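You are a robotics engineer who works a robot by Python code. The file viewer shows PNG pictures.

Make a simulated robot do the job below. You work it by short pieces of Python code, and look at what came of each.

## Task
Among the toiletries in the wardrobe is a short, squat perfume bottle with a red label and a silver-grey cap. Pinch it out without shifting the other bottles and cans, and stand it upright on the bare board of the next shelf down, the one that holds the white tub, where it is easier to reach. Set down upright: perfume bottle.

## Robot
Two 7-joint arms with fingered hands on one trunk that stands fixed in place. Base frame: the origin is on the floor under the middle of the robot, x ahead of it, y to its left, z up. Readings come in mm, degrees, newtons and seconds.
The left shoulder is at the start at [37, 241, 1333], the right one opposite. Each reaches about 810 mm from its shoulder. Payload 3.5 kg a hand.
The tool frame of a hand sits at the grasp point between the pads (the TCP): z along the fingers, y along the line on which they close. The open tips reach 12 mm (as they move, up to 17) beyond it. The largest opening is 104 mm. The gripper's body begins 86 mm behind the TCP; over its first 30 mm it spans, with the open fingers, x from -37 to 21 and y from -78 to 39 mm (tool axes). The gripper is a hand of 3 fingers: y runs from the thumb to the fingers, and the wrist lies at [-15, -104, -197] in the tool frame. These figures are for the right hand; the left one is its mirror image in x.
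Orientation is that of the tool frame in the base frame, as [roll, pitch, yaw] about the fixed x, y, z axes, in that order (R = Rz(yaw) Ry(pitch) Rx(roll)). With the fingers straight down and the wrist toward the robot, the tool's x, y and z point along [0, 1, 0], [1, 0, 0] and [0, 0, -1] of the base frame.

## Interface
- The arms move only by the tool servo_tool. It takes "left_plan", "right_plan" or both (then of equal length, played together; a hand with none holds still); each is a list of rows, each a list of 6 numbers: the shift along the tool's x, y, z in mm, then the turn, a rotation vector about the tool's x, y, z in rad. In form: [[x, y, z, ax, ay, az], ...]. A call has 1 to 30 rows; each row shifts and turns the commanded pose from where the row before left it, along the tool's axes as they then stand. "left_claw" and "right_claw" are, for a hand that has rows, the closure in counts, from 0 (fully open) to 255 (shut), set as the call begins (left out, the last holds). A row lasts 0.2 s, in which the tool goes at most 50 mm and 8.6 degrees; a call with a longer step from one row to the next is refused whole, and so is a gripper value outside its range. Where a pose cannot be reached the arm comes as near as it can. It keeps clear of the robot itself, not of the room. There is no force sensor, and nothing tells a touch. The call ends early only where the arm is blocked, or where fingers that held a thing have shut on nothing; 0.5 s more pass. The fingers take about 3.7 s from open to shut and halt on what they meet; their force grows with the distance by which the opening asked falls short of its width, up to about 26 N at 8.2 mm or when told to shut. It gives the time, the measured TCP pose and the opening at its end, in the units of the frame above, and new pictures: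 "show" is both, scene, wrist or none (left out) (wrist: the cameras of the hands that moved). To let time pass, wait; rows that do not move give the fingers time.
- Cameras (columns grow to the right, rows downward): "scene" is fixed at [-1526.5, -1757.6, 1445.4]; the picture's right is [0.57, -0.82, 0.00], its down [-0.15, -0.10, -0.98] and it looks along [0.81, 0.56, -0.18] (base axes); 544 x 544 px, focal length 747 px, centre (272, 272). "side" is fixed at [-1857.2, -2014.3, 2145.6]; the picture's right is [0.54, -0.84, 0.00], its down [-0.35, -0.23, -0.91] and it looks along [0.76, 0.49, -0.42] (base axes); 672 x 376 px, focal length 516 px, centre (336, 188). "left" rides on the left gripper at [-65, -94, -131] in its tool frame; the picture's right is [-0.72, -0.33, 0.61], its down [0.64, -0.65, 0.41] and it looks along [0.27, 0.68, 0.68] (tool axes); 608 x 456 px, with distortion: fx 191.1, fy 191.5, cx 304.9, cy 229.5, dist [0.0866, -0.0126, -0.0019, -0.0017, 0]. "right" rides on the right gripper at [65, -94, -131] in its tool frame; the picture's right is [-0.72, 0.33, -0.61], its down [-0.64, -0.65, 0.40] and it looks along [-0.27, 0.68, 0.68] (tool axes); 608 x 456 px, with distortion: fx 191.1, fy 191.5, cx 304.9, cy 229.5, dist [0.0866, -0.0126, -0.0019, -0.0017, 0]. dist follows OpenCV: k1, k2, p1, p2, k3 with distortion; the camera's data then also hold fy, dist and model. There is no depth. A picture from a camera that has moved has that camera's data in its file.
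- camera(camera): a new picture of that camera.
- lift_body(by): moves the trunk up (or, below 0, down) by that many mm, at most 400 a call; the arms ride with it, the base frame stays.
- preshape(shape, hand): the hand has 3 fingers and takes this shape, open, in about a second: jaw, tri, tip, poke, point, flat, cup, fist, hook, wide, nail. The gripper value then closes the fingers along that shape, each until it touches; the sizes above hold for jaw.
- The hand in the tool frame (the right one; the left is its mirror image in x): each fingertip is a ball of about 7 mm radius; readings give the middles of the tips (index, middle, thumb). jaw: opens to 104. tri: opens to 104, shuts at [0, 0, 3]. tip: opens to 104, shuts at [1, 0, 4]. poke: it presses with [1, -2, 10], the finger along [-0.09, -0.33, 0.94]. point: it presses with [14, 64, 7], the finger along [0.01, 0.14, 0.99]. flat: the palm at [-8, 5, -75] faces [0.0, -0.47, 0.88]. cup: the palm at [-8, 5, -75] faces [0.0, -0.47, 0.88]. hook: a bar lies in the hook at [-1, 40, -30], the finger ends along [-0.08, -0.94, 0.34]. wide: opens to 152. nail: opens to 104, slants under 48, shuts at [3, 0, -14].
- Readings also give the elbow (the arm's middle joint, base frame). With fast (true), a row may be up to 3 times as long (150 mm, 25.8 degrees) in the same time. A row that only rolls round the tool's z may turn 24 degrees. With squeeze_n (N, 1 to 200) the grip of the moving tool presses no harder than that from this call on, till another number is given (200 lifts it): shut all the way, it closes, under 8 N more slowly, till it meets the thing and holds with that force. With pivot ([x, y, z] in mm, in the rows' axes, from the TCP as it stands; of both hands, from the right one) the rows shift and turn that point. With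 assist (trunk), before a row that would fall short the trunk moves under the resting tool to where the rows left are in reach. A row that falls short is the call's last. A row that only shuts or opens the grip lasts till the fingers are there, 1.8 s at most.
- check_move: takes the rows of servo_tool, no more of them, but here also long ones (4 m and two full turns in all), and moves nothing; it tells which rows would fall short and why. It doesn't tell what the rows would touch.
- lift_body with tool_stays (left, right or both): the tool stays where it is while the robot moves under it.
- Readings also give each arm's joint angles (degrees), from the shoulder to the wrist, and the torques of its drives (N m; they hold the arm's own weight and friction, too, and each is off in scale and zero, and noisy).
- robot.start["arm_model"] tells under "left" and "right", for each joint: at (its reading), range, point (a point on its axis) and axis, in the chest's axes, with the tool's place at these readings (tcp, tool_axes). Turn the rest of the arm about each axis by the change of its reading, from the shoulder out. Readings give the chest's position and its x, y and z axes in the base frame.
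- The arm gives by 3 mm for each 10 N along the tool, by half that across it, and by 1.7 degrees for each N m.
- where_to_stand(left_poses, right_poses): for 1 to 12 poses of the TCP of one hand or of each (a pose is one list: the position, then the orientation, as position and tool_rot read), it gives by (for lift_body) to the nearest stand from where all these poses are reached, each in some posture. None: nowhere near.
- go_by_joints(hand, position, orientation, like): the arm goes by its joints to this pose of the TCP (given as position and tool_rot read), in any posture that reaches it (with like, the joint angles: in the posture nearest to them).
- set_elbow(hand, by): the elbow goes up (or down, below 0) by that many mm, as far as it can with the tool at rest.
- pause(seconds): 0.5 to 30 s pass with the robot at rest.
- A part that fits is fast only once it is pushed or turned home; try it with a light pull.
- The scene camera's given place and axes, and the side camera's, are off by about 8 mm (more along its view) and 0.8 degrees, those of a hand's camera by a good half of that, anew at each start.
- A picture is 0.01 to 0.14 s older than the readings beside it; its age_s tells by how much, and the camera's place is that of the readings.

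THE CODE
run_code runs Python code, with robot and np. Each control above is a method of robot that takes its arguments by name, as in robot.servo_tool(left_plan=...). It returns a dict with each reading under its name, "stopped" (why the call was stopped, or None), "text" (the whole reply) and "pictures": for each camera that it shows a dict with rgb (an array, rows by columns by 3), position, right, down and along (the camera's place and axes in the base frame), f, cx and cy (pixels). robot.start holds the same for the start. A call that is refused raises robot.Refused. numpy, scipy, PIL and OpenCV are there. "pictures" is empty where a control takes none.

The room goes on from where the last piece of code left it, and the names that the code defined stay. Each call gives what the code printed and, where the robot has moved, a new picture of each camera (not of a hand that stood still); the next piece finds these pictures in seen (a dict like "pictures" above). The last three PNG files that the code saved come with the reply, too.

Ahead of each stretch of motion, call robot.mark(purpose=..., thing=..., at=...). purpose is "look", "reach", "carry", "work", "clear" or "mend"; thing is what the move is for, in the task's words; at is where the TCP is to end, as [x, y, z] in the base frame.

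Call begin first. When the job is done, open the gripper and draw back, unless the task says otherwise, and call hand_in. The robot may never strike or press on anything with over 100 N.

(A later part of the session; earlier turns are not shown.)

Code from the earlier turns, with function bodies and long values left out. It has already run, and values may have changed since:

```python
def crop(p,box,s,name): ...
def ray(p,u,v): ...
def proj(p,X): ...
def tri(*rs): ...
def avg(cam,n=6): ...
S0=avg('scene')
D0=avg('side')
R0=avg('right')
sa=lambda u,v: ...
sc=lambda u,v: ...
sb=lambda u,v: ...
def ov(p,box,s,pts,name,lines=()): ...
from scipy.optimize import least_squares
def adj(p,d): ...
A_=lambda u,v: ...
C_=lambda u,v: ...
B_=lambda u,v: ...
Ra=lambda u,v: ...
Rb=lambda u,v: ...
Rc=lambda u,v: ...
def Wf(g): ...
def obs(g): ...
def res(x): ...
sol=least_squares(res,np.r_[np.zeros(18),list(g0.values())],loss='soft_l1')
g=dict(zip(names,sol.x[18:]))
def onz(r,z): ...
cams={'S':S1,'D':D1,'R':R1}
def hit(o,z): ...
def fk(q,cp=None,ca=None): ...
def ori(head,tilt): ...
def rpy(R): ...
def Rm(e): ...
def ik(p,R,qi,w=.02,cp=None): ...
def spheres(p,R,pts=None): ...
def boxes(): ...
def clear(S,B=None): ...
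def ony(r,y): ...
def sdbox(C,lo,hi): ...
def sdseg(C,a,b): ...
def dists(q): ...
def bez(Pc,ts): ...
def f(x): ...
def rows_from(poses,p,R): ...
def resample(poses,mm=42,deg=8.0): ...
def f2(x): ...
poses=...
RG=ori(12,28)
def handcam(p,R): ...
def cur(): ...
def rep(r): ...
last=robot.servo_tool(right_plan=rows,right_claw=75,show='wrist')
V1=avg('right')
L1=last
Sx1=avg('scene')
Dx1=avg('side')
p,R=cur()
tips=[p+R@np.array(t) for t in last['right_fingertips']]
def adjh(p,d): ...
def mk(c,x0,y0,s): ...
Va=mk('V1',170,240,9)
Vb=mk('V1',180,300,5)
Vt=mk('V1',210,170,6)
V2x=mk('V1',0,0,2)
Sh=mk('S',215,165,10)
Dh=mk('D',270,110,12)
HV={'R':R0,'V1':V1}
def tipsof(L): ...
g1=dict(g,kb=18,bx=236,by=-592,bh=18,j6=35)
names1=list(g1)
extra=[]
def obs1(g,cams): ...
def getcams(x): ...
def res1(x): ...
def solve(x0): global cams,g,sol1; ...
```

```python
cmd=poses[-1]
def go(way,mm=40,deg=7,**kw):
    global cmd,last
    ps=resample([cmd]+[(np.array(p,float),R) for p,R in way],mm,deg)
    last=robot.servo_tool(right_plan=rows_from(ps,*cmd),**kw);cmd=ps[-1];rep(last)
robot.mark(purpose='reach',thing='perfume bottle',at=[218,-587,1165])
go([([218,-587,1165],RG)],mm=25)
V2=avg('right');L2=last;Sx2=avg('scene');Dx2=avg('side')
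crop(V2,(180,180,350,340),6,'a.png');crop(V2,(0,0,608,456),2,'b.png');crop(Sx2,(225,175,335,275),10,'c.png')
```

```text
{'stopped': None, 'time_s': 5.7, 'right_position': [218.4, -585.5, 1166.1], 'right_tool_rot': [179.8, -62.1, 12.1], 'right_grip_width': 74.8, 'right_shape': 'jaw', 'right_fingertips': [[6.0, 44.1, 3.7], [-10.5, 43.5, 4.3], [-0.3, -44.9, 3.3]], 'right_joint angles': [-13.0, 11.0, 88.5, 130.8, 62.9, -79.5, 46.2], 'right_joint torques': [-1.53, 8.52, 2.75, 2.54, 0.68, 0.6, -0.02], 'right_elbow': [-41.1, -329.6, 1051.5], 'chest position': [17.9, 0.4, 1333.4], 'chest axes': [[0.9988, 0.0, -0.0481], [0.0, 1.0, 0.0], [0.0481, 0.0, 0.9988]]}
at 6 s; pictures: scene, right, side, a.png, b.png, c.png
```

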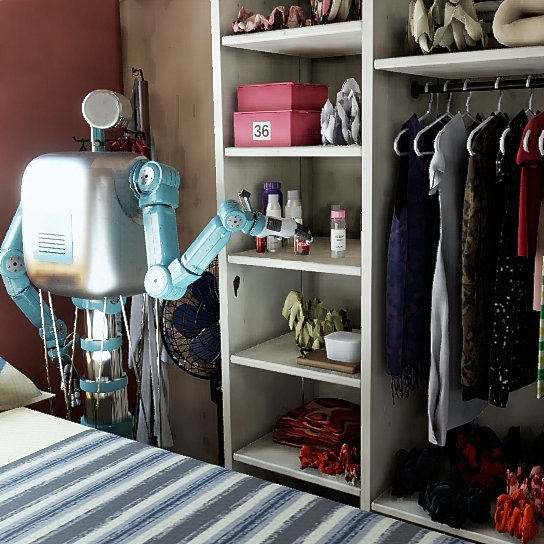

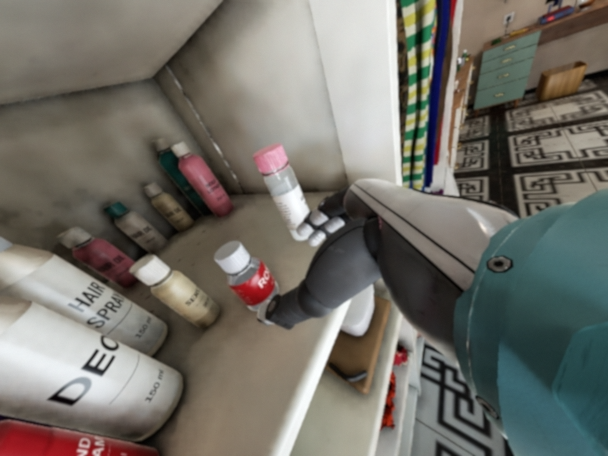

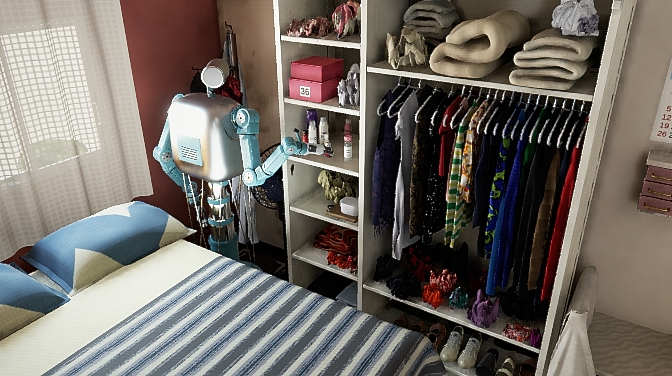

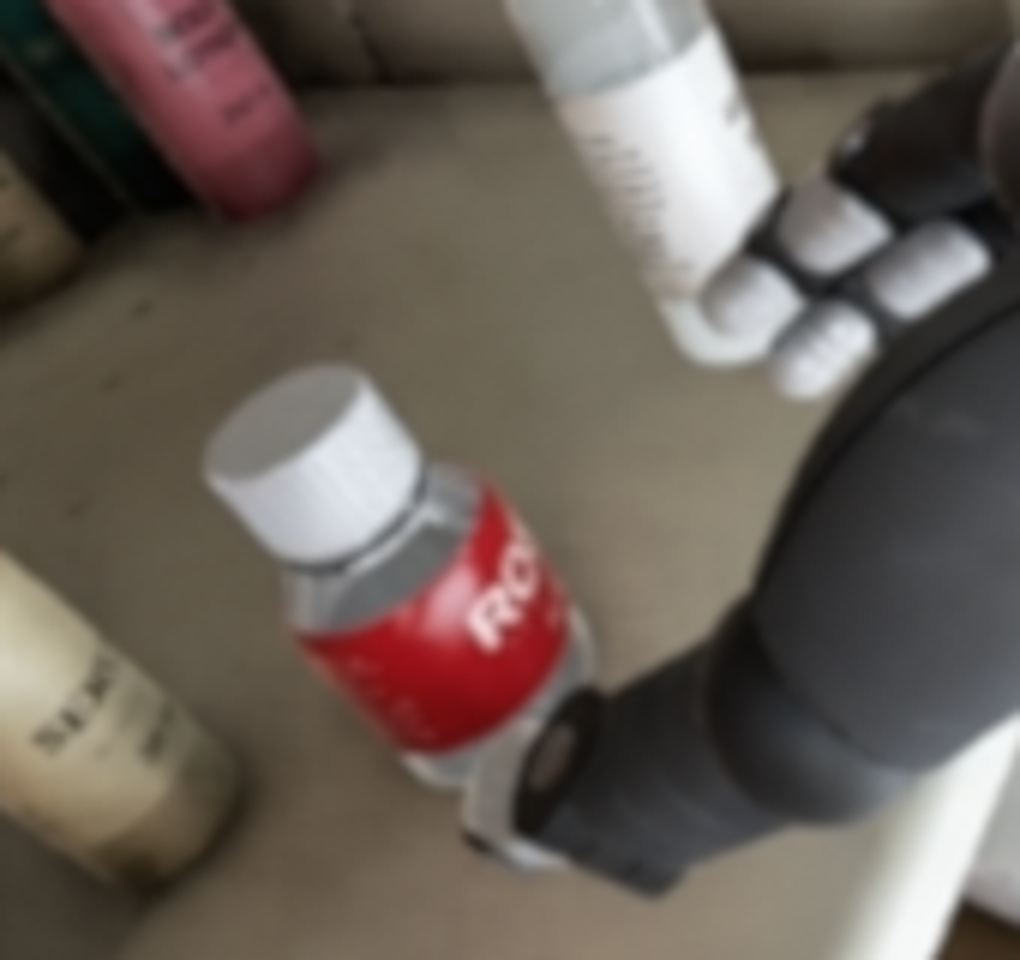

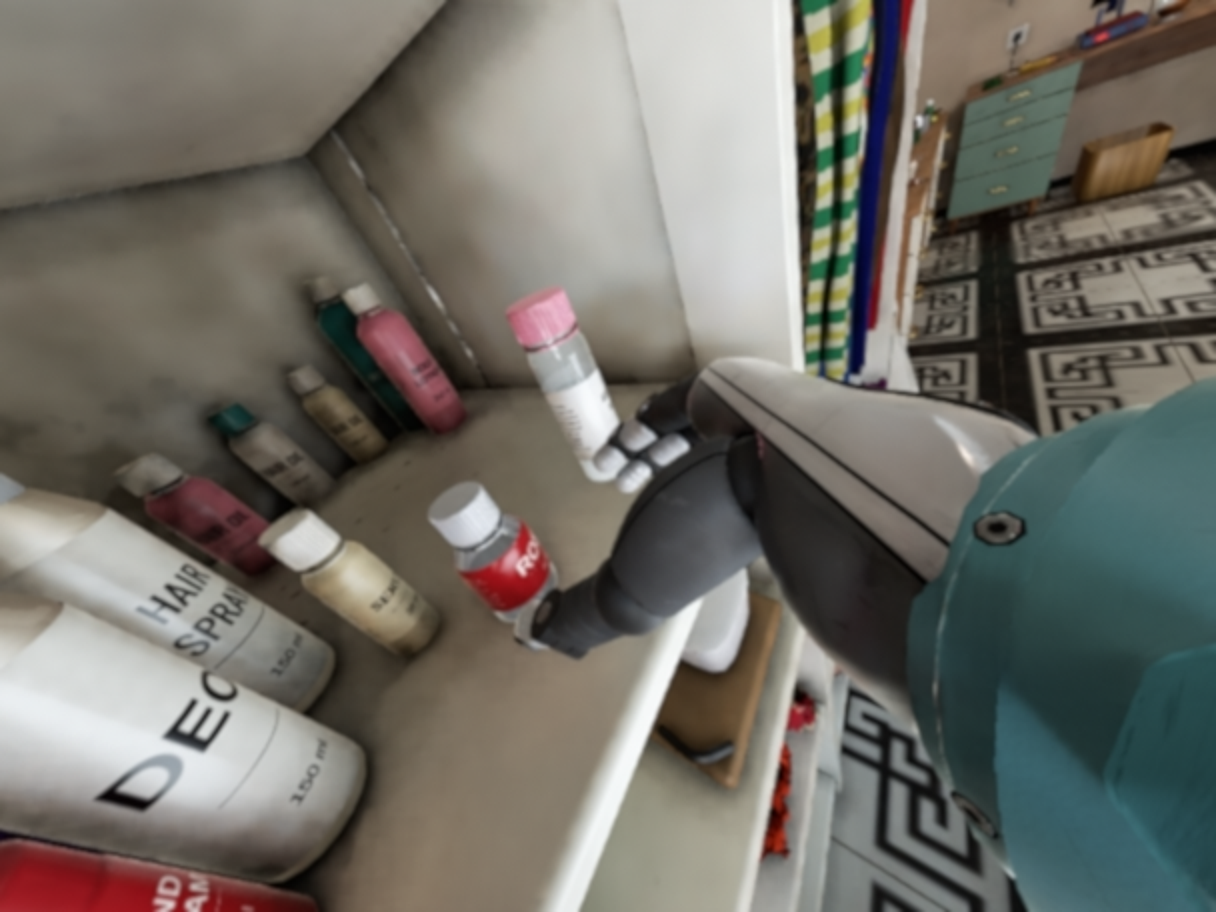

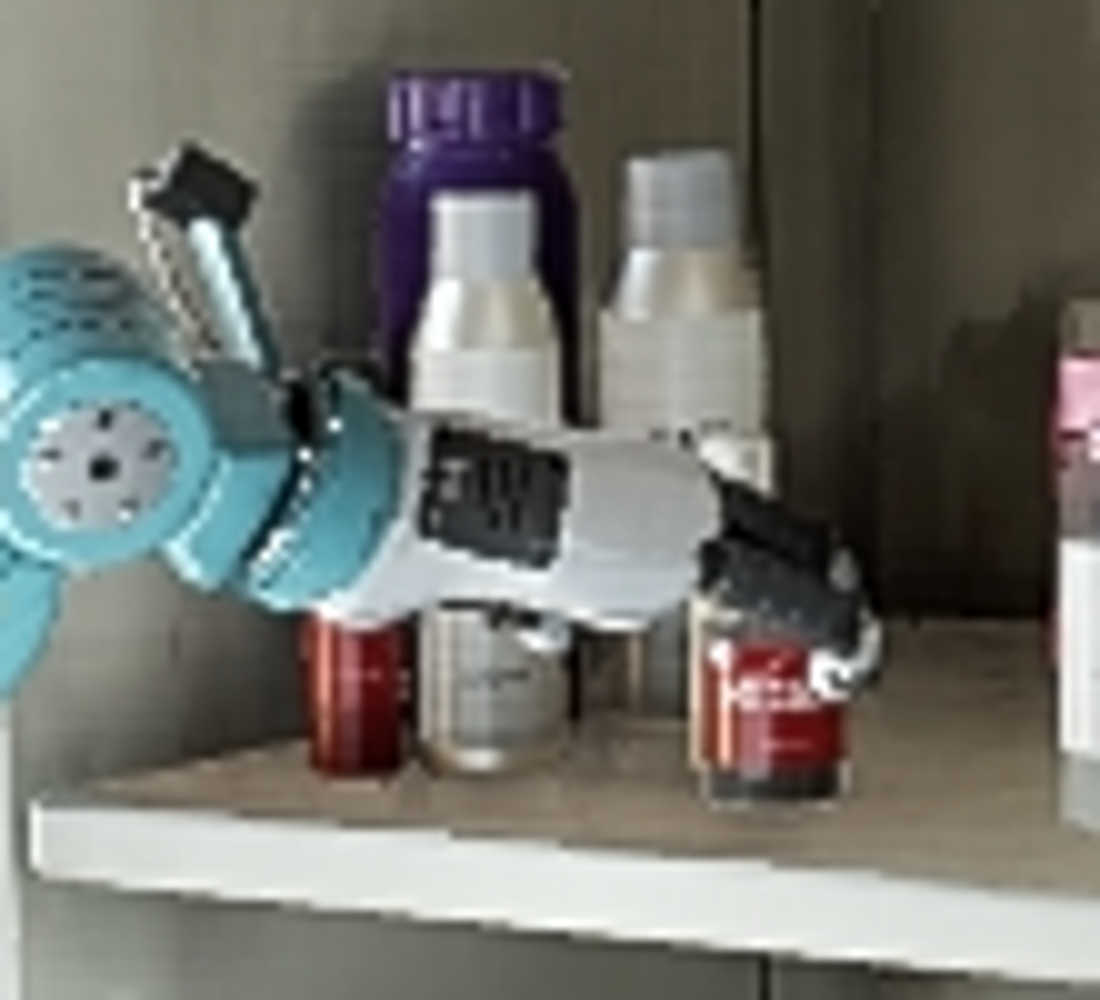

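```python
HV['V2']=V2
Wa=mk('V2',180,180,6);Wx=mk('V2',0,0,2);Si=mk('S',225,175,10)
def e2(g,w,fe,ve):
    z1,z2,z3,t,pf,tp,Dp,W=[g[k] for k in('z1','z2','z3','t','pf','tp','Dp','W')];T=tipsof(L2)
    return ([(np.array([g['px'],g['py'],z2+g['ph']]),[Wa(288,424)],.6),(np.array([g['px'],g['py'],z2]),[Wa(497,705)],1.5),
             (np.array([g['kx'],g['ky'],z2+g['kh']]),[Wx(535,300)],1),(np.array([g['bx'],g['by'],z1+g['bh']]),[Wx(730,784)],1),
             (np.array([g['cx'],g['cy'],g['cz']]),[Wx(283,525),V2x(263,564),A_(532,474),B_(409,347)],1),
             (T[1],[Si(848,665)],1.2),(T[2],[Si(542,630)],2)],
            [(fe(z2-t),[Wx(702,602),Wx(580,910)]),(fe(z2),[Wx(672,622),Wx(545,905)]),(fe(z1),[Wx(793,630),Wx(738,908)]),
             ((w(0,-W,z2),w(Dp,-W,z2)),[Wx(490,389),Wx(660,383)]),(ve(-pf,-W),[Wx(775,5),Wx(790,360)]),(ve(-pf,-W-tp),[Wx(792,5),Wx(803,360)]),((w(0,-W,z3-t),w(Dp,-W,z3-t)),[Wx(442,5),Wx(333,128)])])
extra=[e2]
g1=dict(g,cx=342,cy=-524,cz=1202);names1=list(g1)
_res1=res1
def res1(x):
    r=_res1(x)
    for i,p in((0,S0),(6,D0)):r[i:i+3]=np.array([p['right'],p['down'],p['along']])@x[i:i+3]/[6,6,18]
    return r
solve(np.r_[sol1.x[:18],list(g1.values())])
print('hand only',tri(ray(cams['V1'],*Va(258,278)[1:]),ray(cams['V2'],*Wa(288,424)[1:])),'raw',tri(ray(V1,*Va(258,278)[1:]),ray(V2,*Wa(288,424)[1:])))
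def circ(c,r):
    a=np.linspace(0,2*np.pi,25);X=np.array(c)+np.c_[r*np.cos(a),r*np.sin(a),0*a];return list(zip(X,X[1:]))
def bott(x,y,z):return circ([x,y,z],20.5)+circ([x,y,z+48],20.5)+circ([x,y,z+g['ph']],14.5)
ov(cams['V2'],(180,180,350,340),6,tipsof(L2),'a.png',bott(g['px'],g['py'],g['z2']))
ov(adj(Sx2,sol1.x[:6]),(225,175,335,275),10,tipsof(L2),'c.png',bott(g['px'],g['py'],g['z2']))
```

```text
[-27.05, 1.3, 4.45, 0.85, 0.5, 0.52, 1.14, 1.07, -2.06, 0.09, 0.73, 0.08, 4.17, 2.47, -3.55, 0.13, 0.33, -0.5] 56.77390664896692
{'ox': (194.7, 1.4), 'oy': (-362.3, 1.9), 'psi': (0.0, 0.2), 'W': (456.8, 2.7), 'z1': (787.9, 2.8), 'z2': (1103.7, 1.6), 'z3': (1421.2, 1.9), 't': (25.4, 1.0), 'pf': (6.6, 0.9), 'tp': (31.3, 1.2), 'Dp': (409.1, 5.5), 'px': (287.0, 1.9), 'py': (-570.4, 1.3), 'ph': (79.9, 1.2), 'kx': (296.3, 1.9), 'ky': (-686.8, 1.7), 'kh': (135.3, 1.2), 'kb': (17.8, 3.1), 'bx': (220.3, 1.9), 'by': (-588.9, 1.7), 'bh': (19.2, 2.3), 'j6': (35.0, 10.0), 'cx': (342.3, 4.2), 'cy': (-522.4, 1.5), 'cz': (1204.8, 2.1)}
[-2.7 -0.1 -1.2  1.4  0.8  0.9 -0.   0.2  0.1  0.1  1.2  0.1  1.   0.6 -0.7  0.4  0.9 -1.4  0.   0.3 -0.4 -1.1  0.1 -1.1 -0.2 -1.  -0.3 -0.7  2.1  0.3  0.6 -0.1  0.2
  0.5  0.5 -0.7 -0.  -0.6  0.1  0.5  0.3  0.9  0.3 -0.1  0.2 -0.1  0.  -0.2  0.4  0.7 -0.   0.9 -1.3 -0.3 -3.2 -0.7 -1.   1.8  0.7  0.5 -0.4  0.1  0.6  1.2  0.2  0.9
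 -0.1 -0.2 -0.3  0.7  0.   0.2  0.1  0.6 -0.2 -0.2  1.   0.  -0.3  0.1 -2.   1.   2.  -0.6 -0.7 -0.   1.   0.  -0.1  0.  -1.8  2.4 -0.8  1.   0.3 -0.5  0.8 -1.2  0.7
  0.  -0.6 -0.9  0.7 -0.1 -1.   0.4  0.1 -1.   0.6  1.3 -2.1  0.1  0.4 -0.7  0.4  1.9 -0.7  1.2  0.6  0.4  1.2  2.3 -0.1 -0.6 -0.6 -0.3  0.4  0.1  0.  -0.1 -0.2 -2.8
  0.6  0.4 -0.1 -0.7  0.2 -1.9 -3.4  2.   0.3  0.6  0.6 -1.4 -0.1 -0.9 -0.4  2.7 -0.  -0.1  0.7 -0.1 -0.1  0.2 -0.1 -0.2 -0.3 -1.  -0.  -0.3 -0.6 -0.9 -1.8 -0.   0.7
 -0.2  0.3  0.8  1.3  0.7  1.   0.1 -0.5  0.7  0.9  1.3 -0.1 -2.8 -0.7 -0.8 -0.9 -0.6 -1.7 -0.2 -0.2  1.  -0.4]
hand only (array([ 297.1, -573.5, 1178.4]), [0.4, 0.4]) raw (array([ 301.1, -573.4, 1182.4]), [0.8, 0.8])
at 6 s; pictures: a.png, c.png
```

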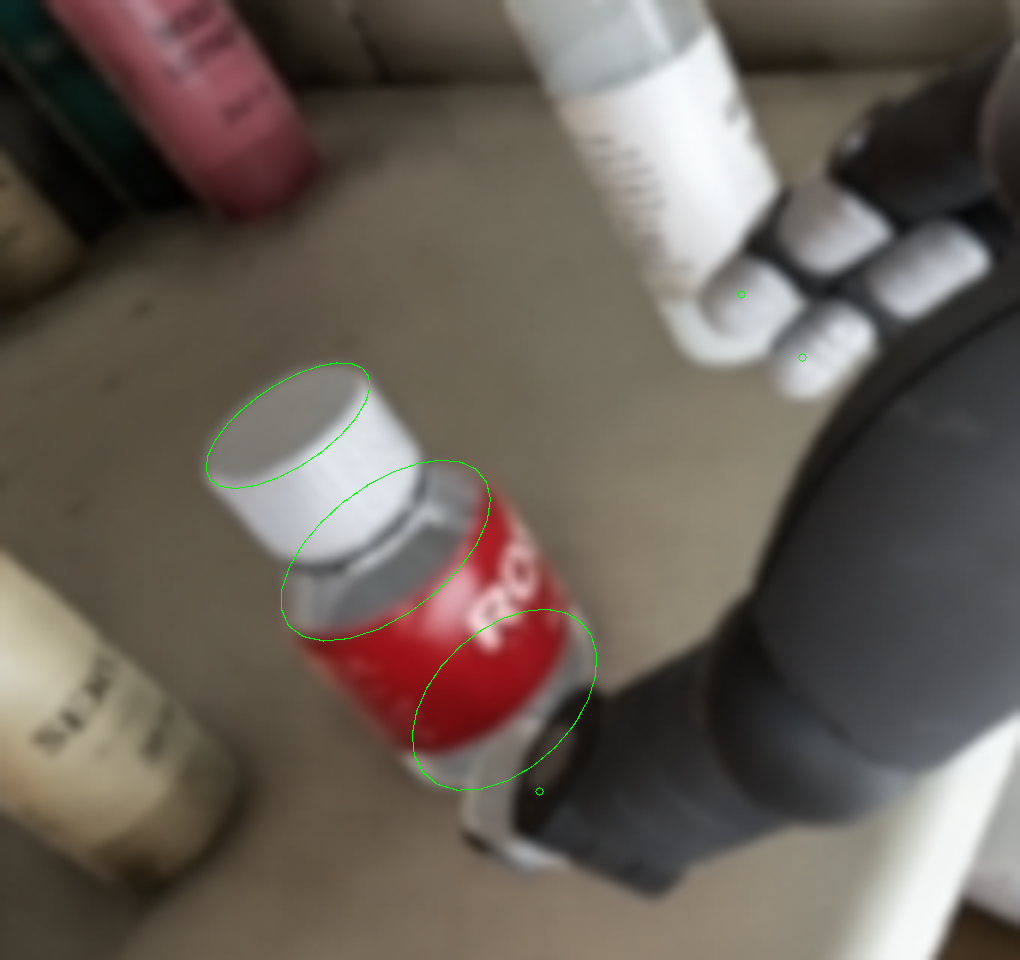

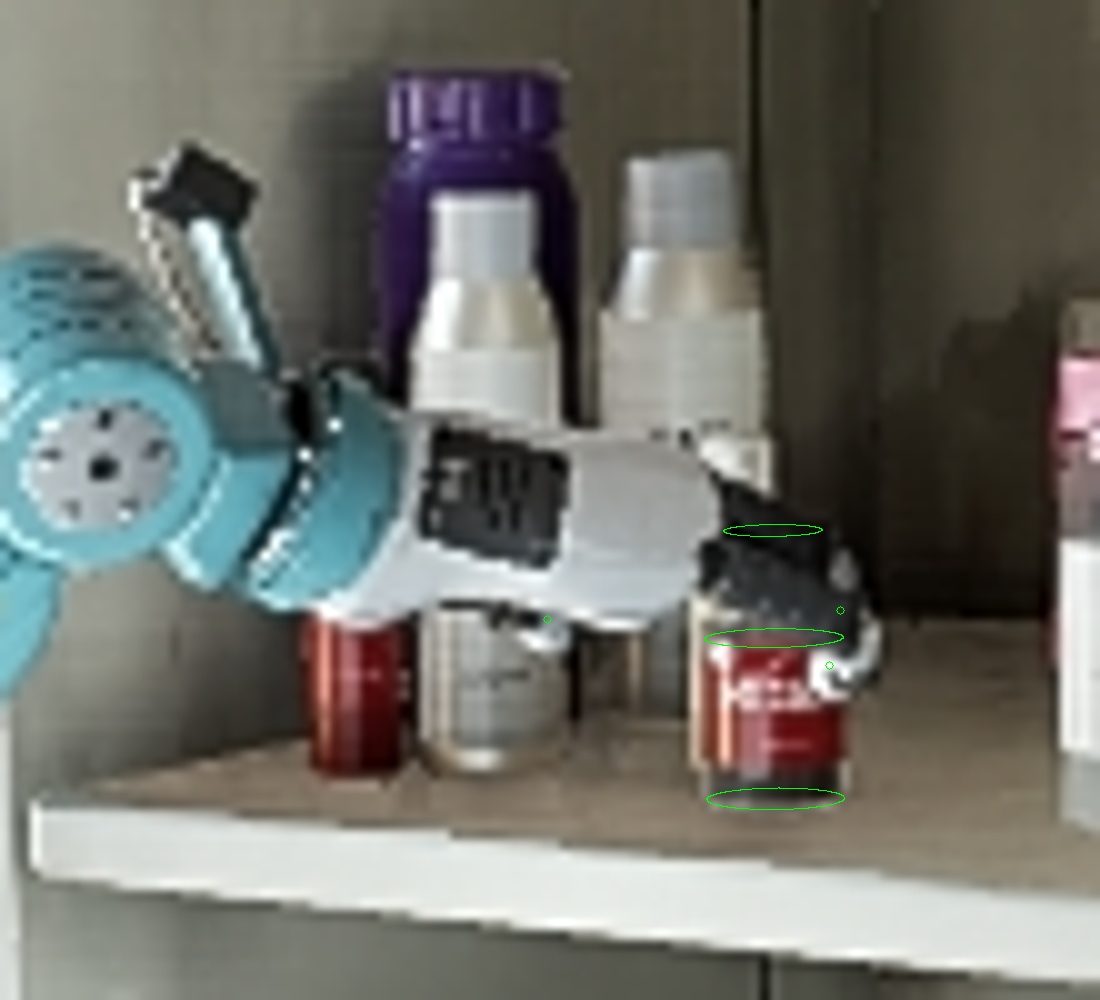

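```python
robot.mark(purpose='reach',thing='perfume bottle',at=[289,-571,1134])
go([([289,-571.5,1134],RG)],mm=16)
V3=avg('right');L3=last;Sx3=avg('scene');Dx3=avg('side')
ov(adjh(V3,sol1.x[12:18]),(220,180,390,340),6,tipsof(L3),'a.png',bott(g['px'],g['py'],g['z2']))
ov(adj(Dx3,sol1.x[6:12]),(280,115,360,175),12,tipsof(L3),'b.png')
ov(adj(Sx3,sol1.x[:6]),(235,175,345,275),10,tipsof(L3),'c.png')
```

```text
{'stopped': None, 'time_s': 7.0, 'right_position': [287.5, -570.0, 1135.7], 'right_tool_rot': [179.8, -62.1, 12.1], 'right_grip_width': 74.8, 'right_shape': 'jaw', 'right_fingertips': [[6.0, 44.1, 3.7], [-10.5, 43.5, 4.3], [-0.3, -44.9, 3.3]], 'right_joint angles': [-6.7, 7.4, 74.4, 130.7, 49.0, -73.4, 47.0], 'right_joint torques': [1.01, 7.54, 1.06, 3.24, 0.39, 0.67, -0.01], 'right_elbow': [-3.1, -308.4, 1042.7], 'chest position': [18.1, 0.4, 1333.4], 'chest axes': [[0.9988, 0.0, -0.0482], [0.0, 1.0, 0.0], [0.0482, 0.0, 0.9988]]}
at 7 s; pictures: scene, right, side, a.png, b.png, c.png
```

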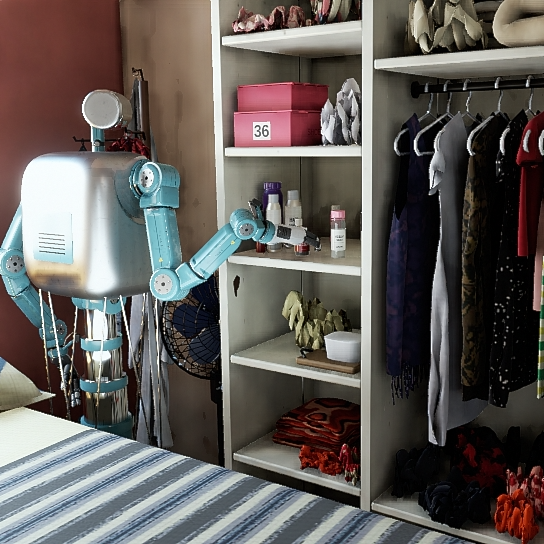

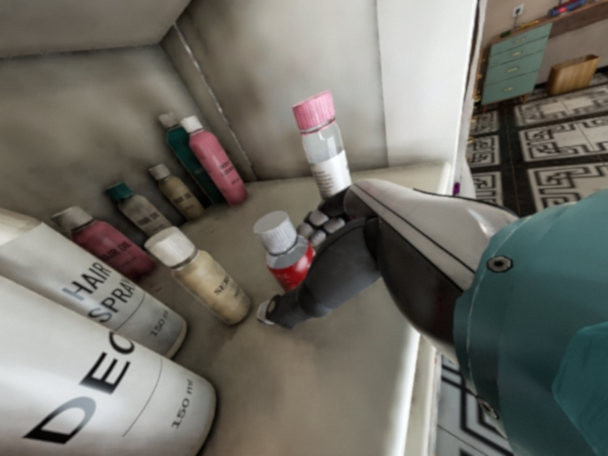

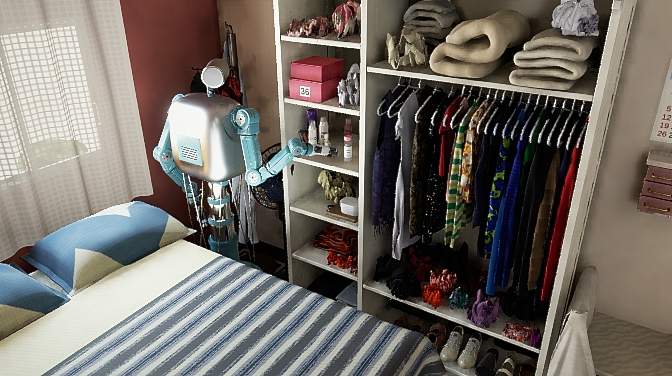

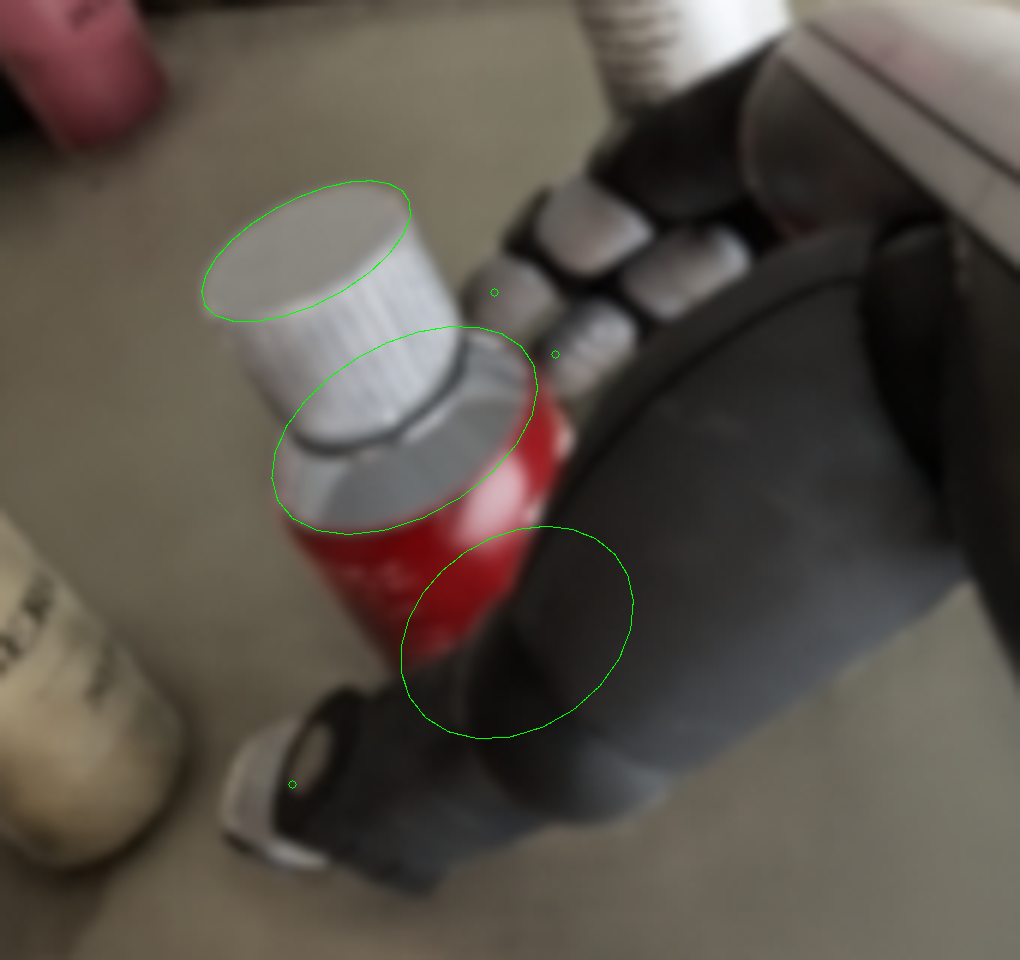

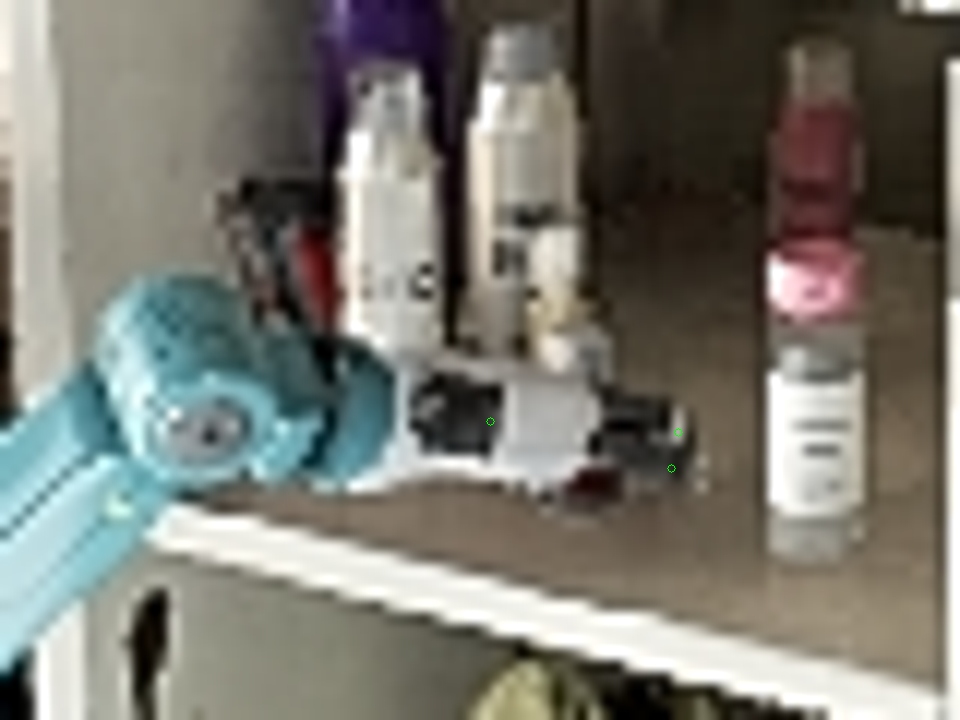

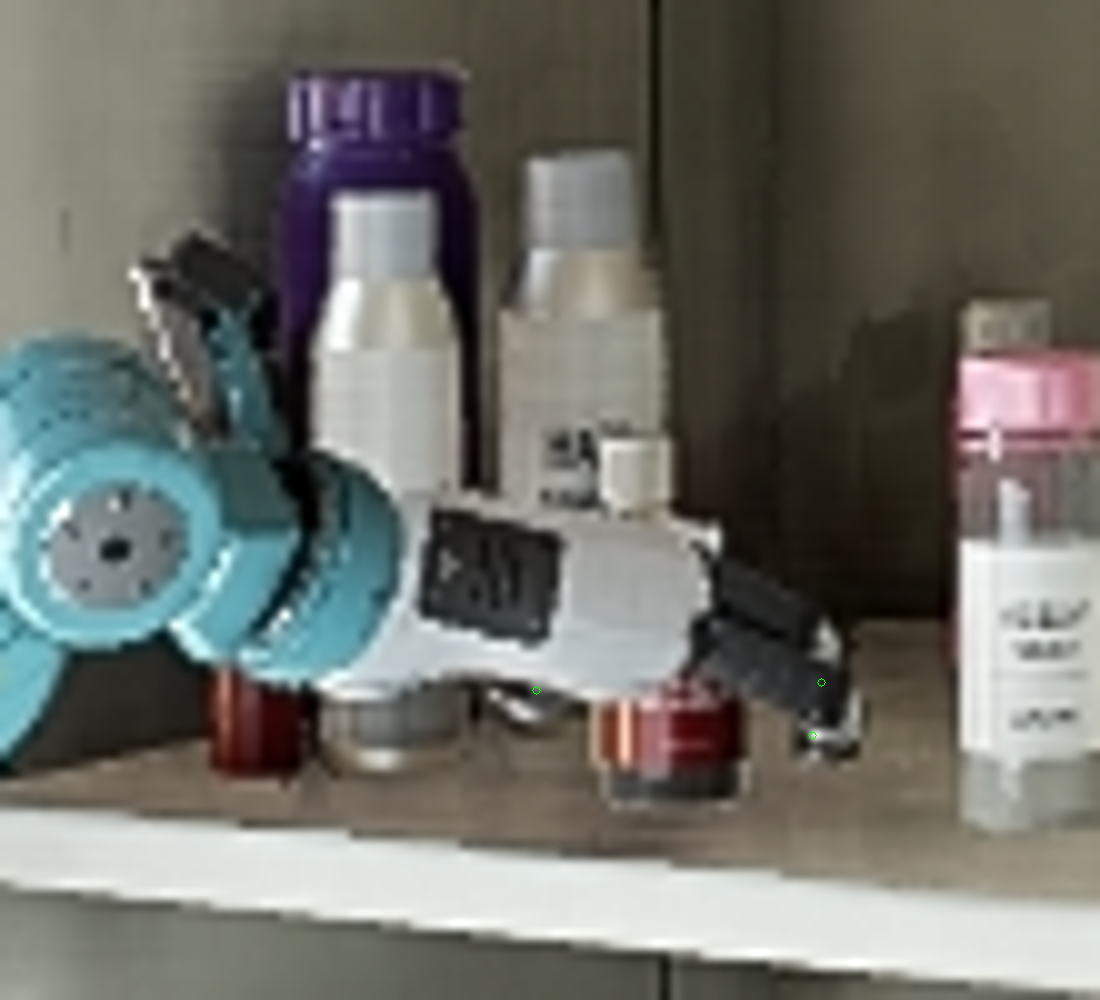

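```python
robot.mark(purpose='reach',thing='perfume bottle',at=[289,-571,1134])
last=robot.servo_tool(right_plan=[[0]*6],right_claw=255,squeeze_n=12);rep(last)
V4=avg('right');L4=last;Sx4=avg('scene')
ov(adjh(V4,sol1.x[12:18]),(220,180,390,340),6,tipsof(L4),'a.png',bott(g['px'],g['py'],g['z2']))
ov(adj(Sx4,sol1.x[:6]),(235,175,345,275),10,tipsof(L4),'c.png',bott(g['px'],g['py'],g['z2']))
```

```text
{'stopped': None, 'time_s': 9.2, 'right_position': [287.3, -570.1, 1135.6], 'right_tool_rot': [179.8, -62.1, 12.1], 'right_grip_width': 34.5, 'right_shape': 'jaw', 'right_fingertips': [[6.8, 21.0, 3.6], [-11.0, 23.0, 4.1], [0.0, -28.1, 2.8]], 'right_joint angles': [-6.7, 7.4, 74.4, 130.7, 49.1, -73.4, 47.0], 'right_joint torques': [0.62, 7.33, 1.53, 3.49, 0.57, 0.75, 0.0], 'right_elbow': [-4.3, -307.5, 1035.0], 'chest position': [18.1, 0.3, 1333.4], 'chest axes': [[0.9988, 0.0, -0.0482], [0.0, 1.0, 0.0], [0.0482, 0.0, 0.9988]]}
at 9 s; pictures: scene, right, side, a.png, c.png
```

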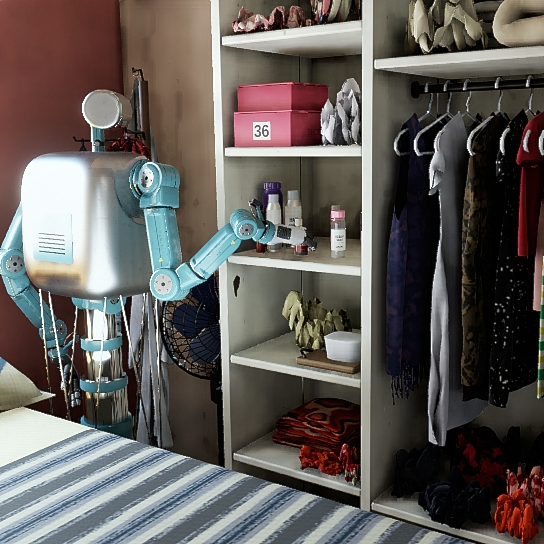

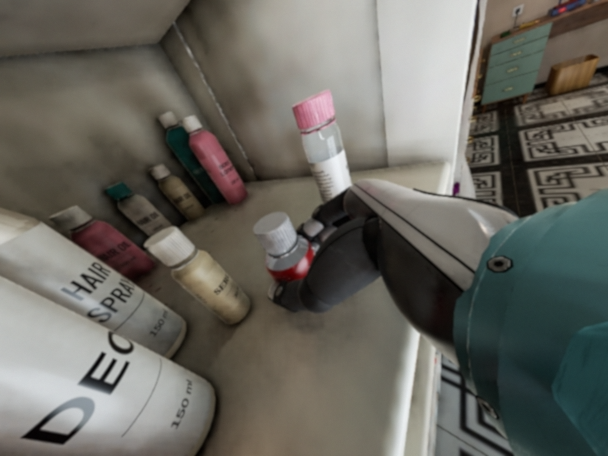

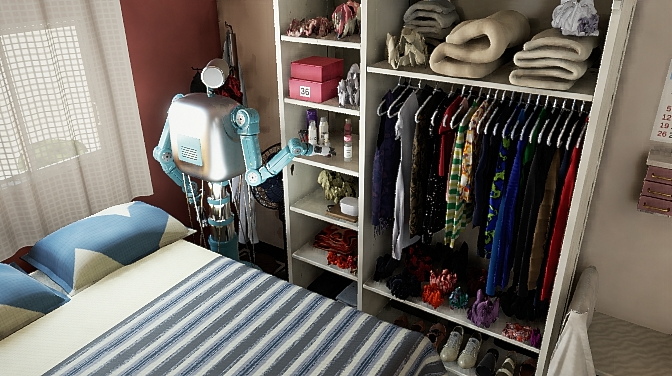

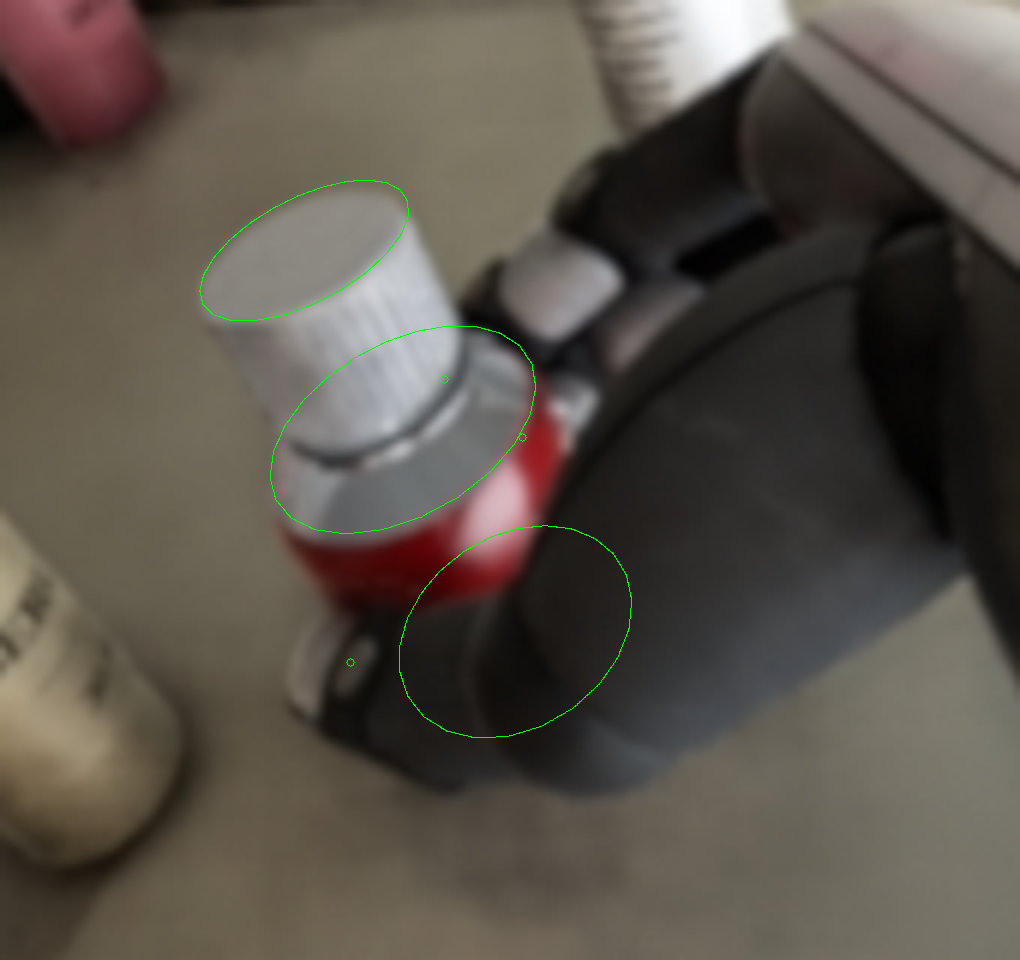

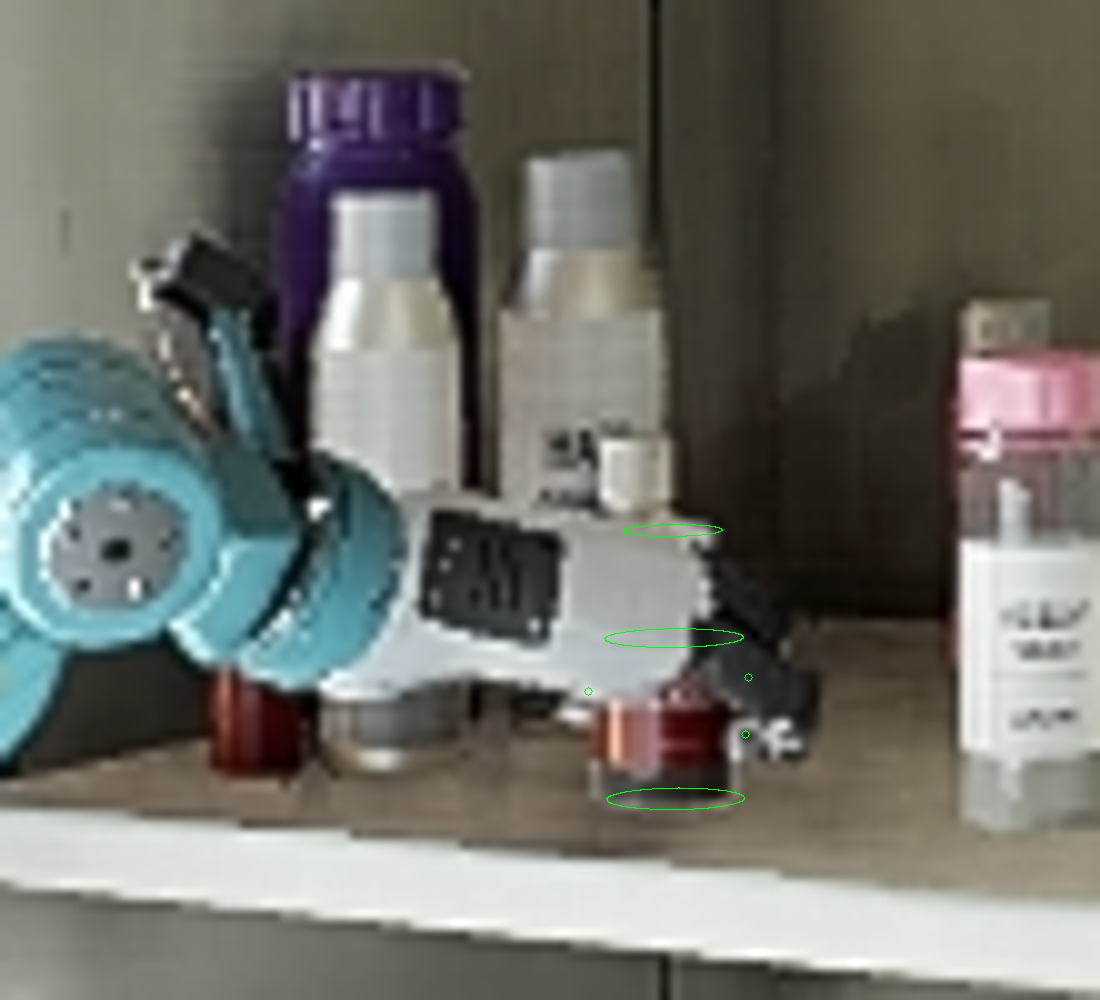

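```python
robot.mark(purpose='carry',thing='perfume bottle',at=[268,-495,819])
go([([287,-572,1143],RG),([276,-574.5,1152],RG),([255,-579,1157],RG)],mm=12)
V5=avg('right');L5=last;Sx5=avg('scene')
d=np.array(L5['right_position'])-L4['right_position']
ov(adjh(V5,sol1.x[12:18]),(220,180,390,340),6,tipsof(L5),'a.png',bott(*(d+[g['px'],g['py'],g['z2']])))
ov(adj(Sx5,sol1.x[:6]),(235,175,345,275),10,[],'c.png')
way=[([185,-582,1158],RG),([150,-578,1145],RG),([136,-570,1110],RG),([134,-548,990],RG),([145,-532,920],RG),([180,-517,872],RG),([225,-504,850],RG),([262,-496,840],RG)]
ps=resample([cmd]+[(np.array(p,float),R) for p,R in way],30,7);print(len(ps),robot.check_move(right_plan=rows_from(ps+[(np.array([268,-495,815.]),RG)],*cmd))['text'])
q=np.array(last['right_joint angles'])
for p,R in ps:
    q,e=ik(p,R,q);print(p,q,clear(spheres(p,R,fk(q)[2])),clear([(p+[0,0,h],22) for h in(-22,0,30,40)]))
```

```text
{'stopped': 'stopped in row 4 (right hand): the held thing left the tool; the commanded pose is now the measured one', 'time_s': 10.3, 'right_position': [256.4, -577.6, 1158.4], 'right_tool_rot': [179.8, -62.1, 12.1], 'right_grip_width': 18.5, 'right_shape': 'jaw', 'right_fingertips': [[5.5, 12.6, 4.1], [-10.3, 16.5, 4.5], [-0.6, -15.4, 1.7]], 'right_joint angles': [-9.5, 10.3, 80.8, 132.2, 55.1, -77.5, 48.6], 'right_joint torques': [-0.52, 8.71, 1.93, 2.96, 0.54, 0.62, -0.04], 'right_elbow': [-18.9, -321.3, 1048.0], 'chest position': [17.9, 0.3, 1333.4], 'chest axes': [[0.9988, 0.0001, -0.048], [-0.0001, 1.0, 0.0], [0.048, 0.0, 0.9988]]}
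17 every row is in reach
right fingertips at the last pose, as now bent (base frame): [[278.0, -495.0, 819.0], [269.0, -497.0, 804.0], [272.0, -485.0, 814.0]]
[ 226.  -580.2 1157.4] [-12.4   9.4  86.8 131.4  61.4 -78.4  45.6] (33, 'z2', 1) (10, 'z2', 0)
[ 197.1 -581.5 1157.8] [-14.8   8.4  92.  130.6  66.9 -79.5  43. ] (34, 'z2', 1) (10, 'z2', 0)
[ 169.2 -580.2 1152.1] [-16.8   6.3  96.5 129.2  71.9 -80.2  39.3] (31, 'z2', 1) (15, 'z2', 0)
[ 147.  -576.3 1137.4] [-17.7   3.2  99.4 127.5  75.5 -80.2  34.3] (34, 'z2', 1) (27, 'z2', 0)
[ 136.4 -570.2 1111.1] [-17.   -0.9  99.8 125.4  76.9 -79.   28. ] (33, 'z2', 0) (36, 'z2', 0)
[ 135.5 -565.  1082.6] [-15.5  -4.4  98.9 123.1  76.8 -77.3  22.2] (33, 'z2', 0) (37, 'z2', 1)
[ 135.1 -559.8 1054.1] [-14.1  -7.3  98.  120.3  76.8 -75.6  16.3] (38, 'z2', 0) (38, 'z2', 3)
[ 134.6 -554.5 1025.6] [-12.9  -9.6  97.4 116.9  77.2 -74.   10.4] (56, 'z2', 0) (40, 'z2', 3)
[ 134.1 -549.3  997.1] [-11.7 -11.5  96.9 112.9  77.8 -72.5   4.5] (80, 'z2', 0) (52, 'z2', 3)
[ 137.3 -543.2  969. ] [-10.3 -12.9  96.2 109.   78.1 -70.9  -1.2] (101, 'z2', 3) (68, 'z2', 3)
[ 141.7 -536.8  941. ] [ -8.9 -14.   95.7 104.6  78.6 -69.3  -6.9] (121, 'Lpanel', 2) (89, 'z2', 3)
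[ 149.1 -530.2  914.4] [ -7.3 -14.7  95.  100.2  78.9 -67.6 -12.2] (111, 'z1', 1) (92, 'z1', 0)
[ 165.7 -523.1  891.7] [ -5.1 -15.3  93.9  96.8  78.3 -65.4 -16.4] (85, 'z1', 1) (65, 'z1', 0)
[ 183.4 -516.   870.3] [ -2.9 -15.7  92.9  93.2  77.8 -63.1 -20.6] (62, 'z1', 1) (40, 'z1', 0)
[ 208.6 -508.7  858. ] [ -0.3 -16.4  91.4  91.6  76.2 -60.5 -22.6] (50, 'z1', 1) (26, 'z1', 0)
[ 234.6 -501.9  847.4] [  2.4 -17.   90.   89.9  74.6 -57.9 -24.6] (39, 'z1', 1) (16, 'z1', 0)
[ 262. -496.  840.] [  5.1 -17.4  88.5  88.4  72.8 -55.2 -26. ] (32, 'z1', 1) (8, 'z1', 0)
at 11 s; pictures: scene, right, side, a.png, c.png
```

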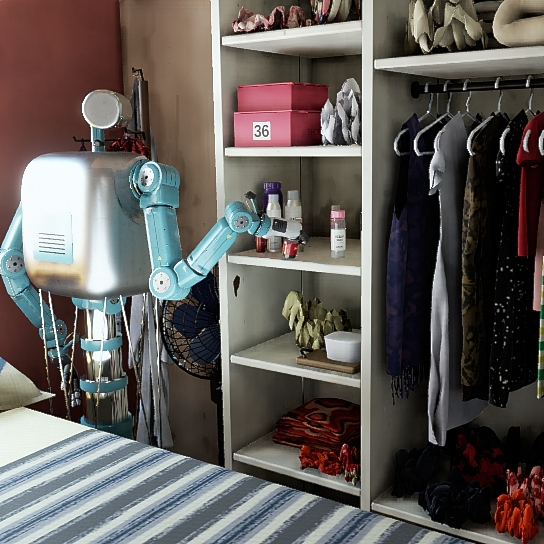

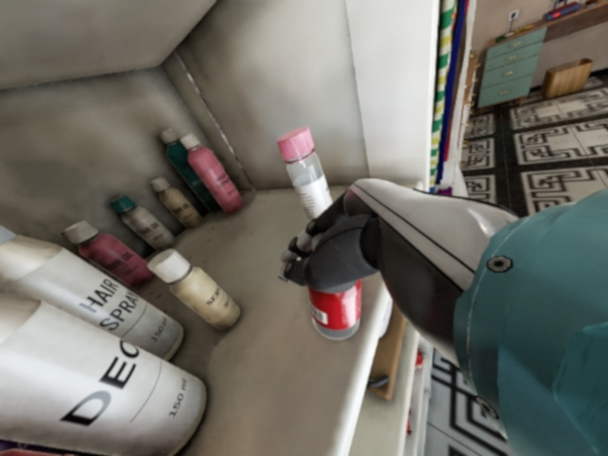

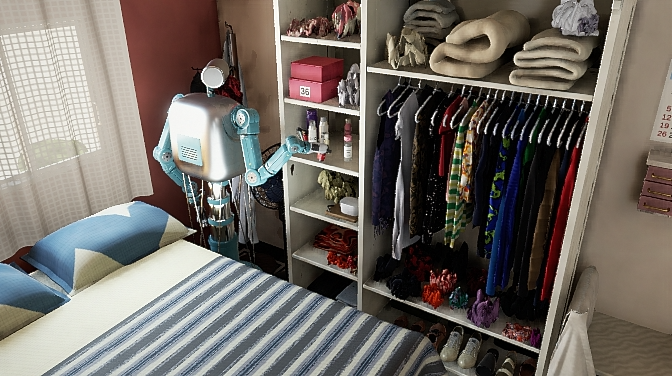

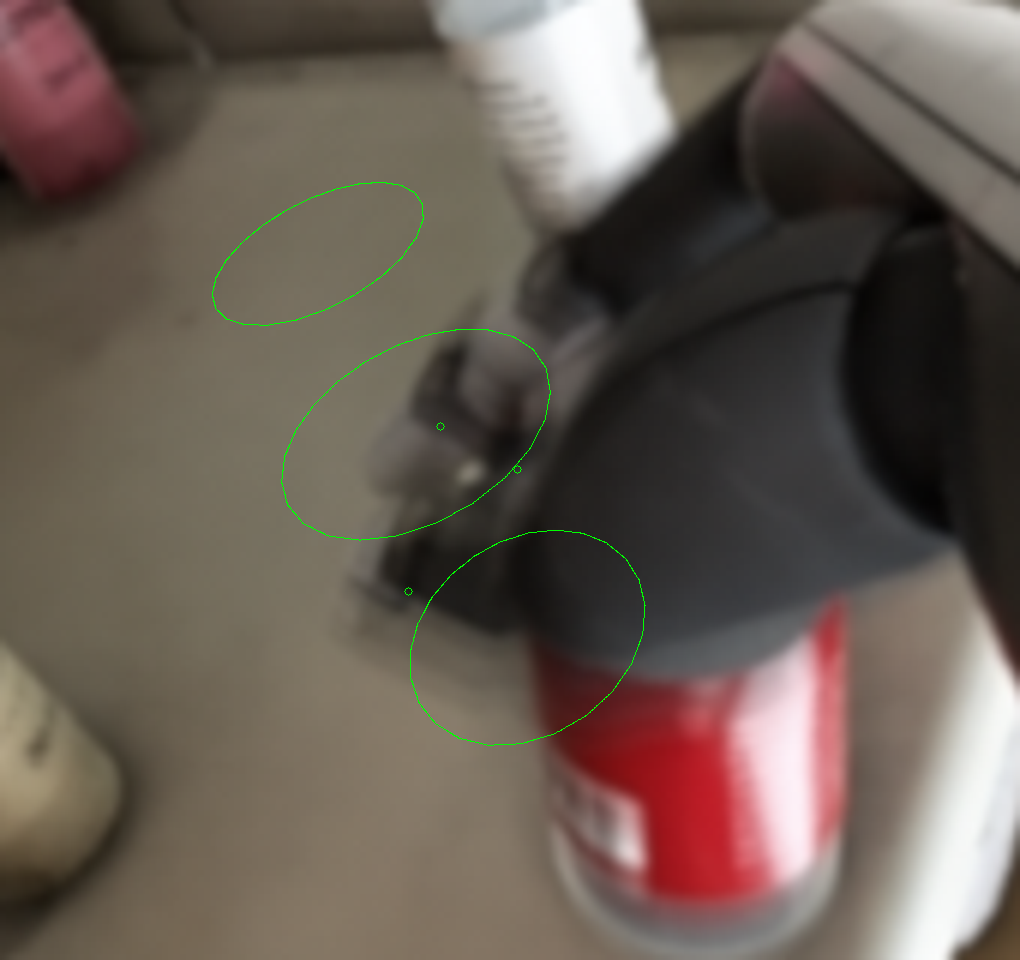

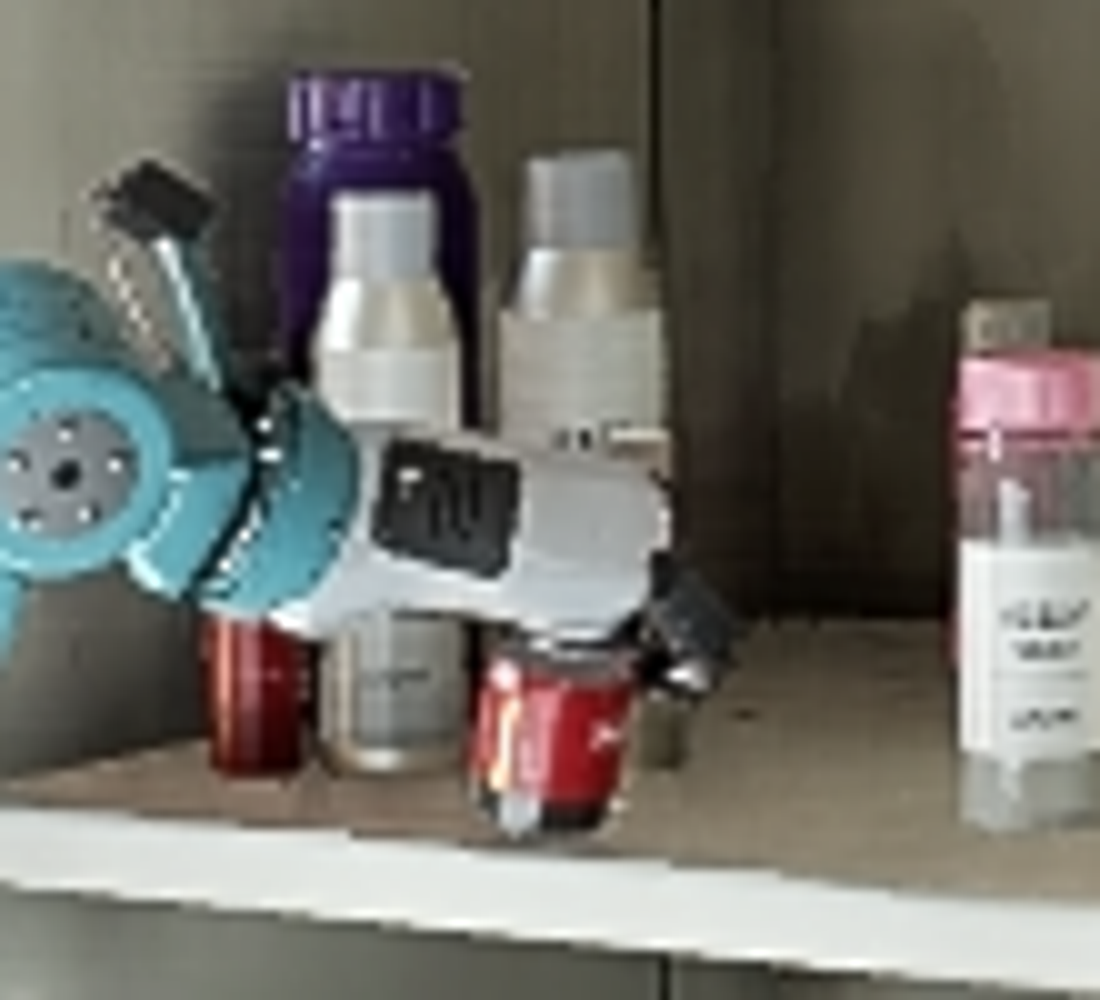

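```python
r=robot.camera(camera='right');print(r['text'])
V6=avg('right');Sx6=avg('scene');Dx6=avg('side');print(robot.camera(camera='right')['text'])
crop(V6,(260,200,410,360),6,'a.png');crop(Sx6,(262,215,322,270),18,'b.png');crop(Dx6,(300,135,345,175),22,'c.png')
```

```text
taken
taken
at 11 s; pictures: a.png, b.png, c.png
```

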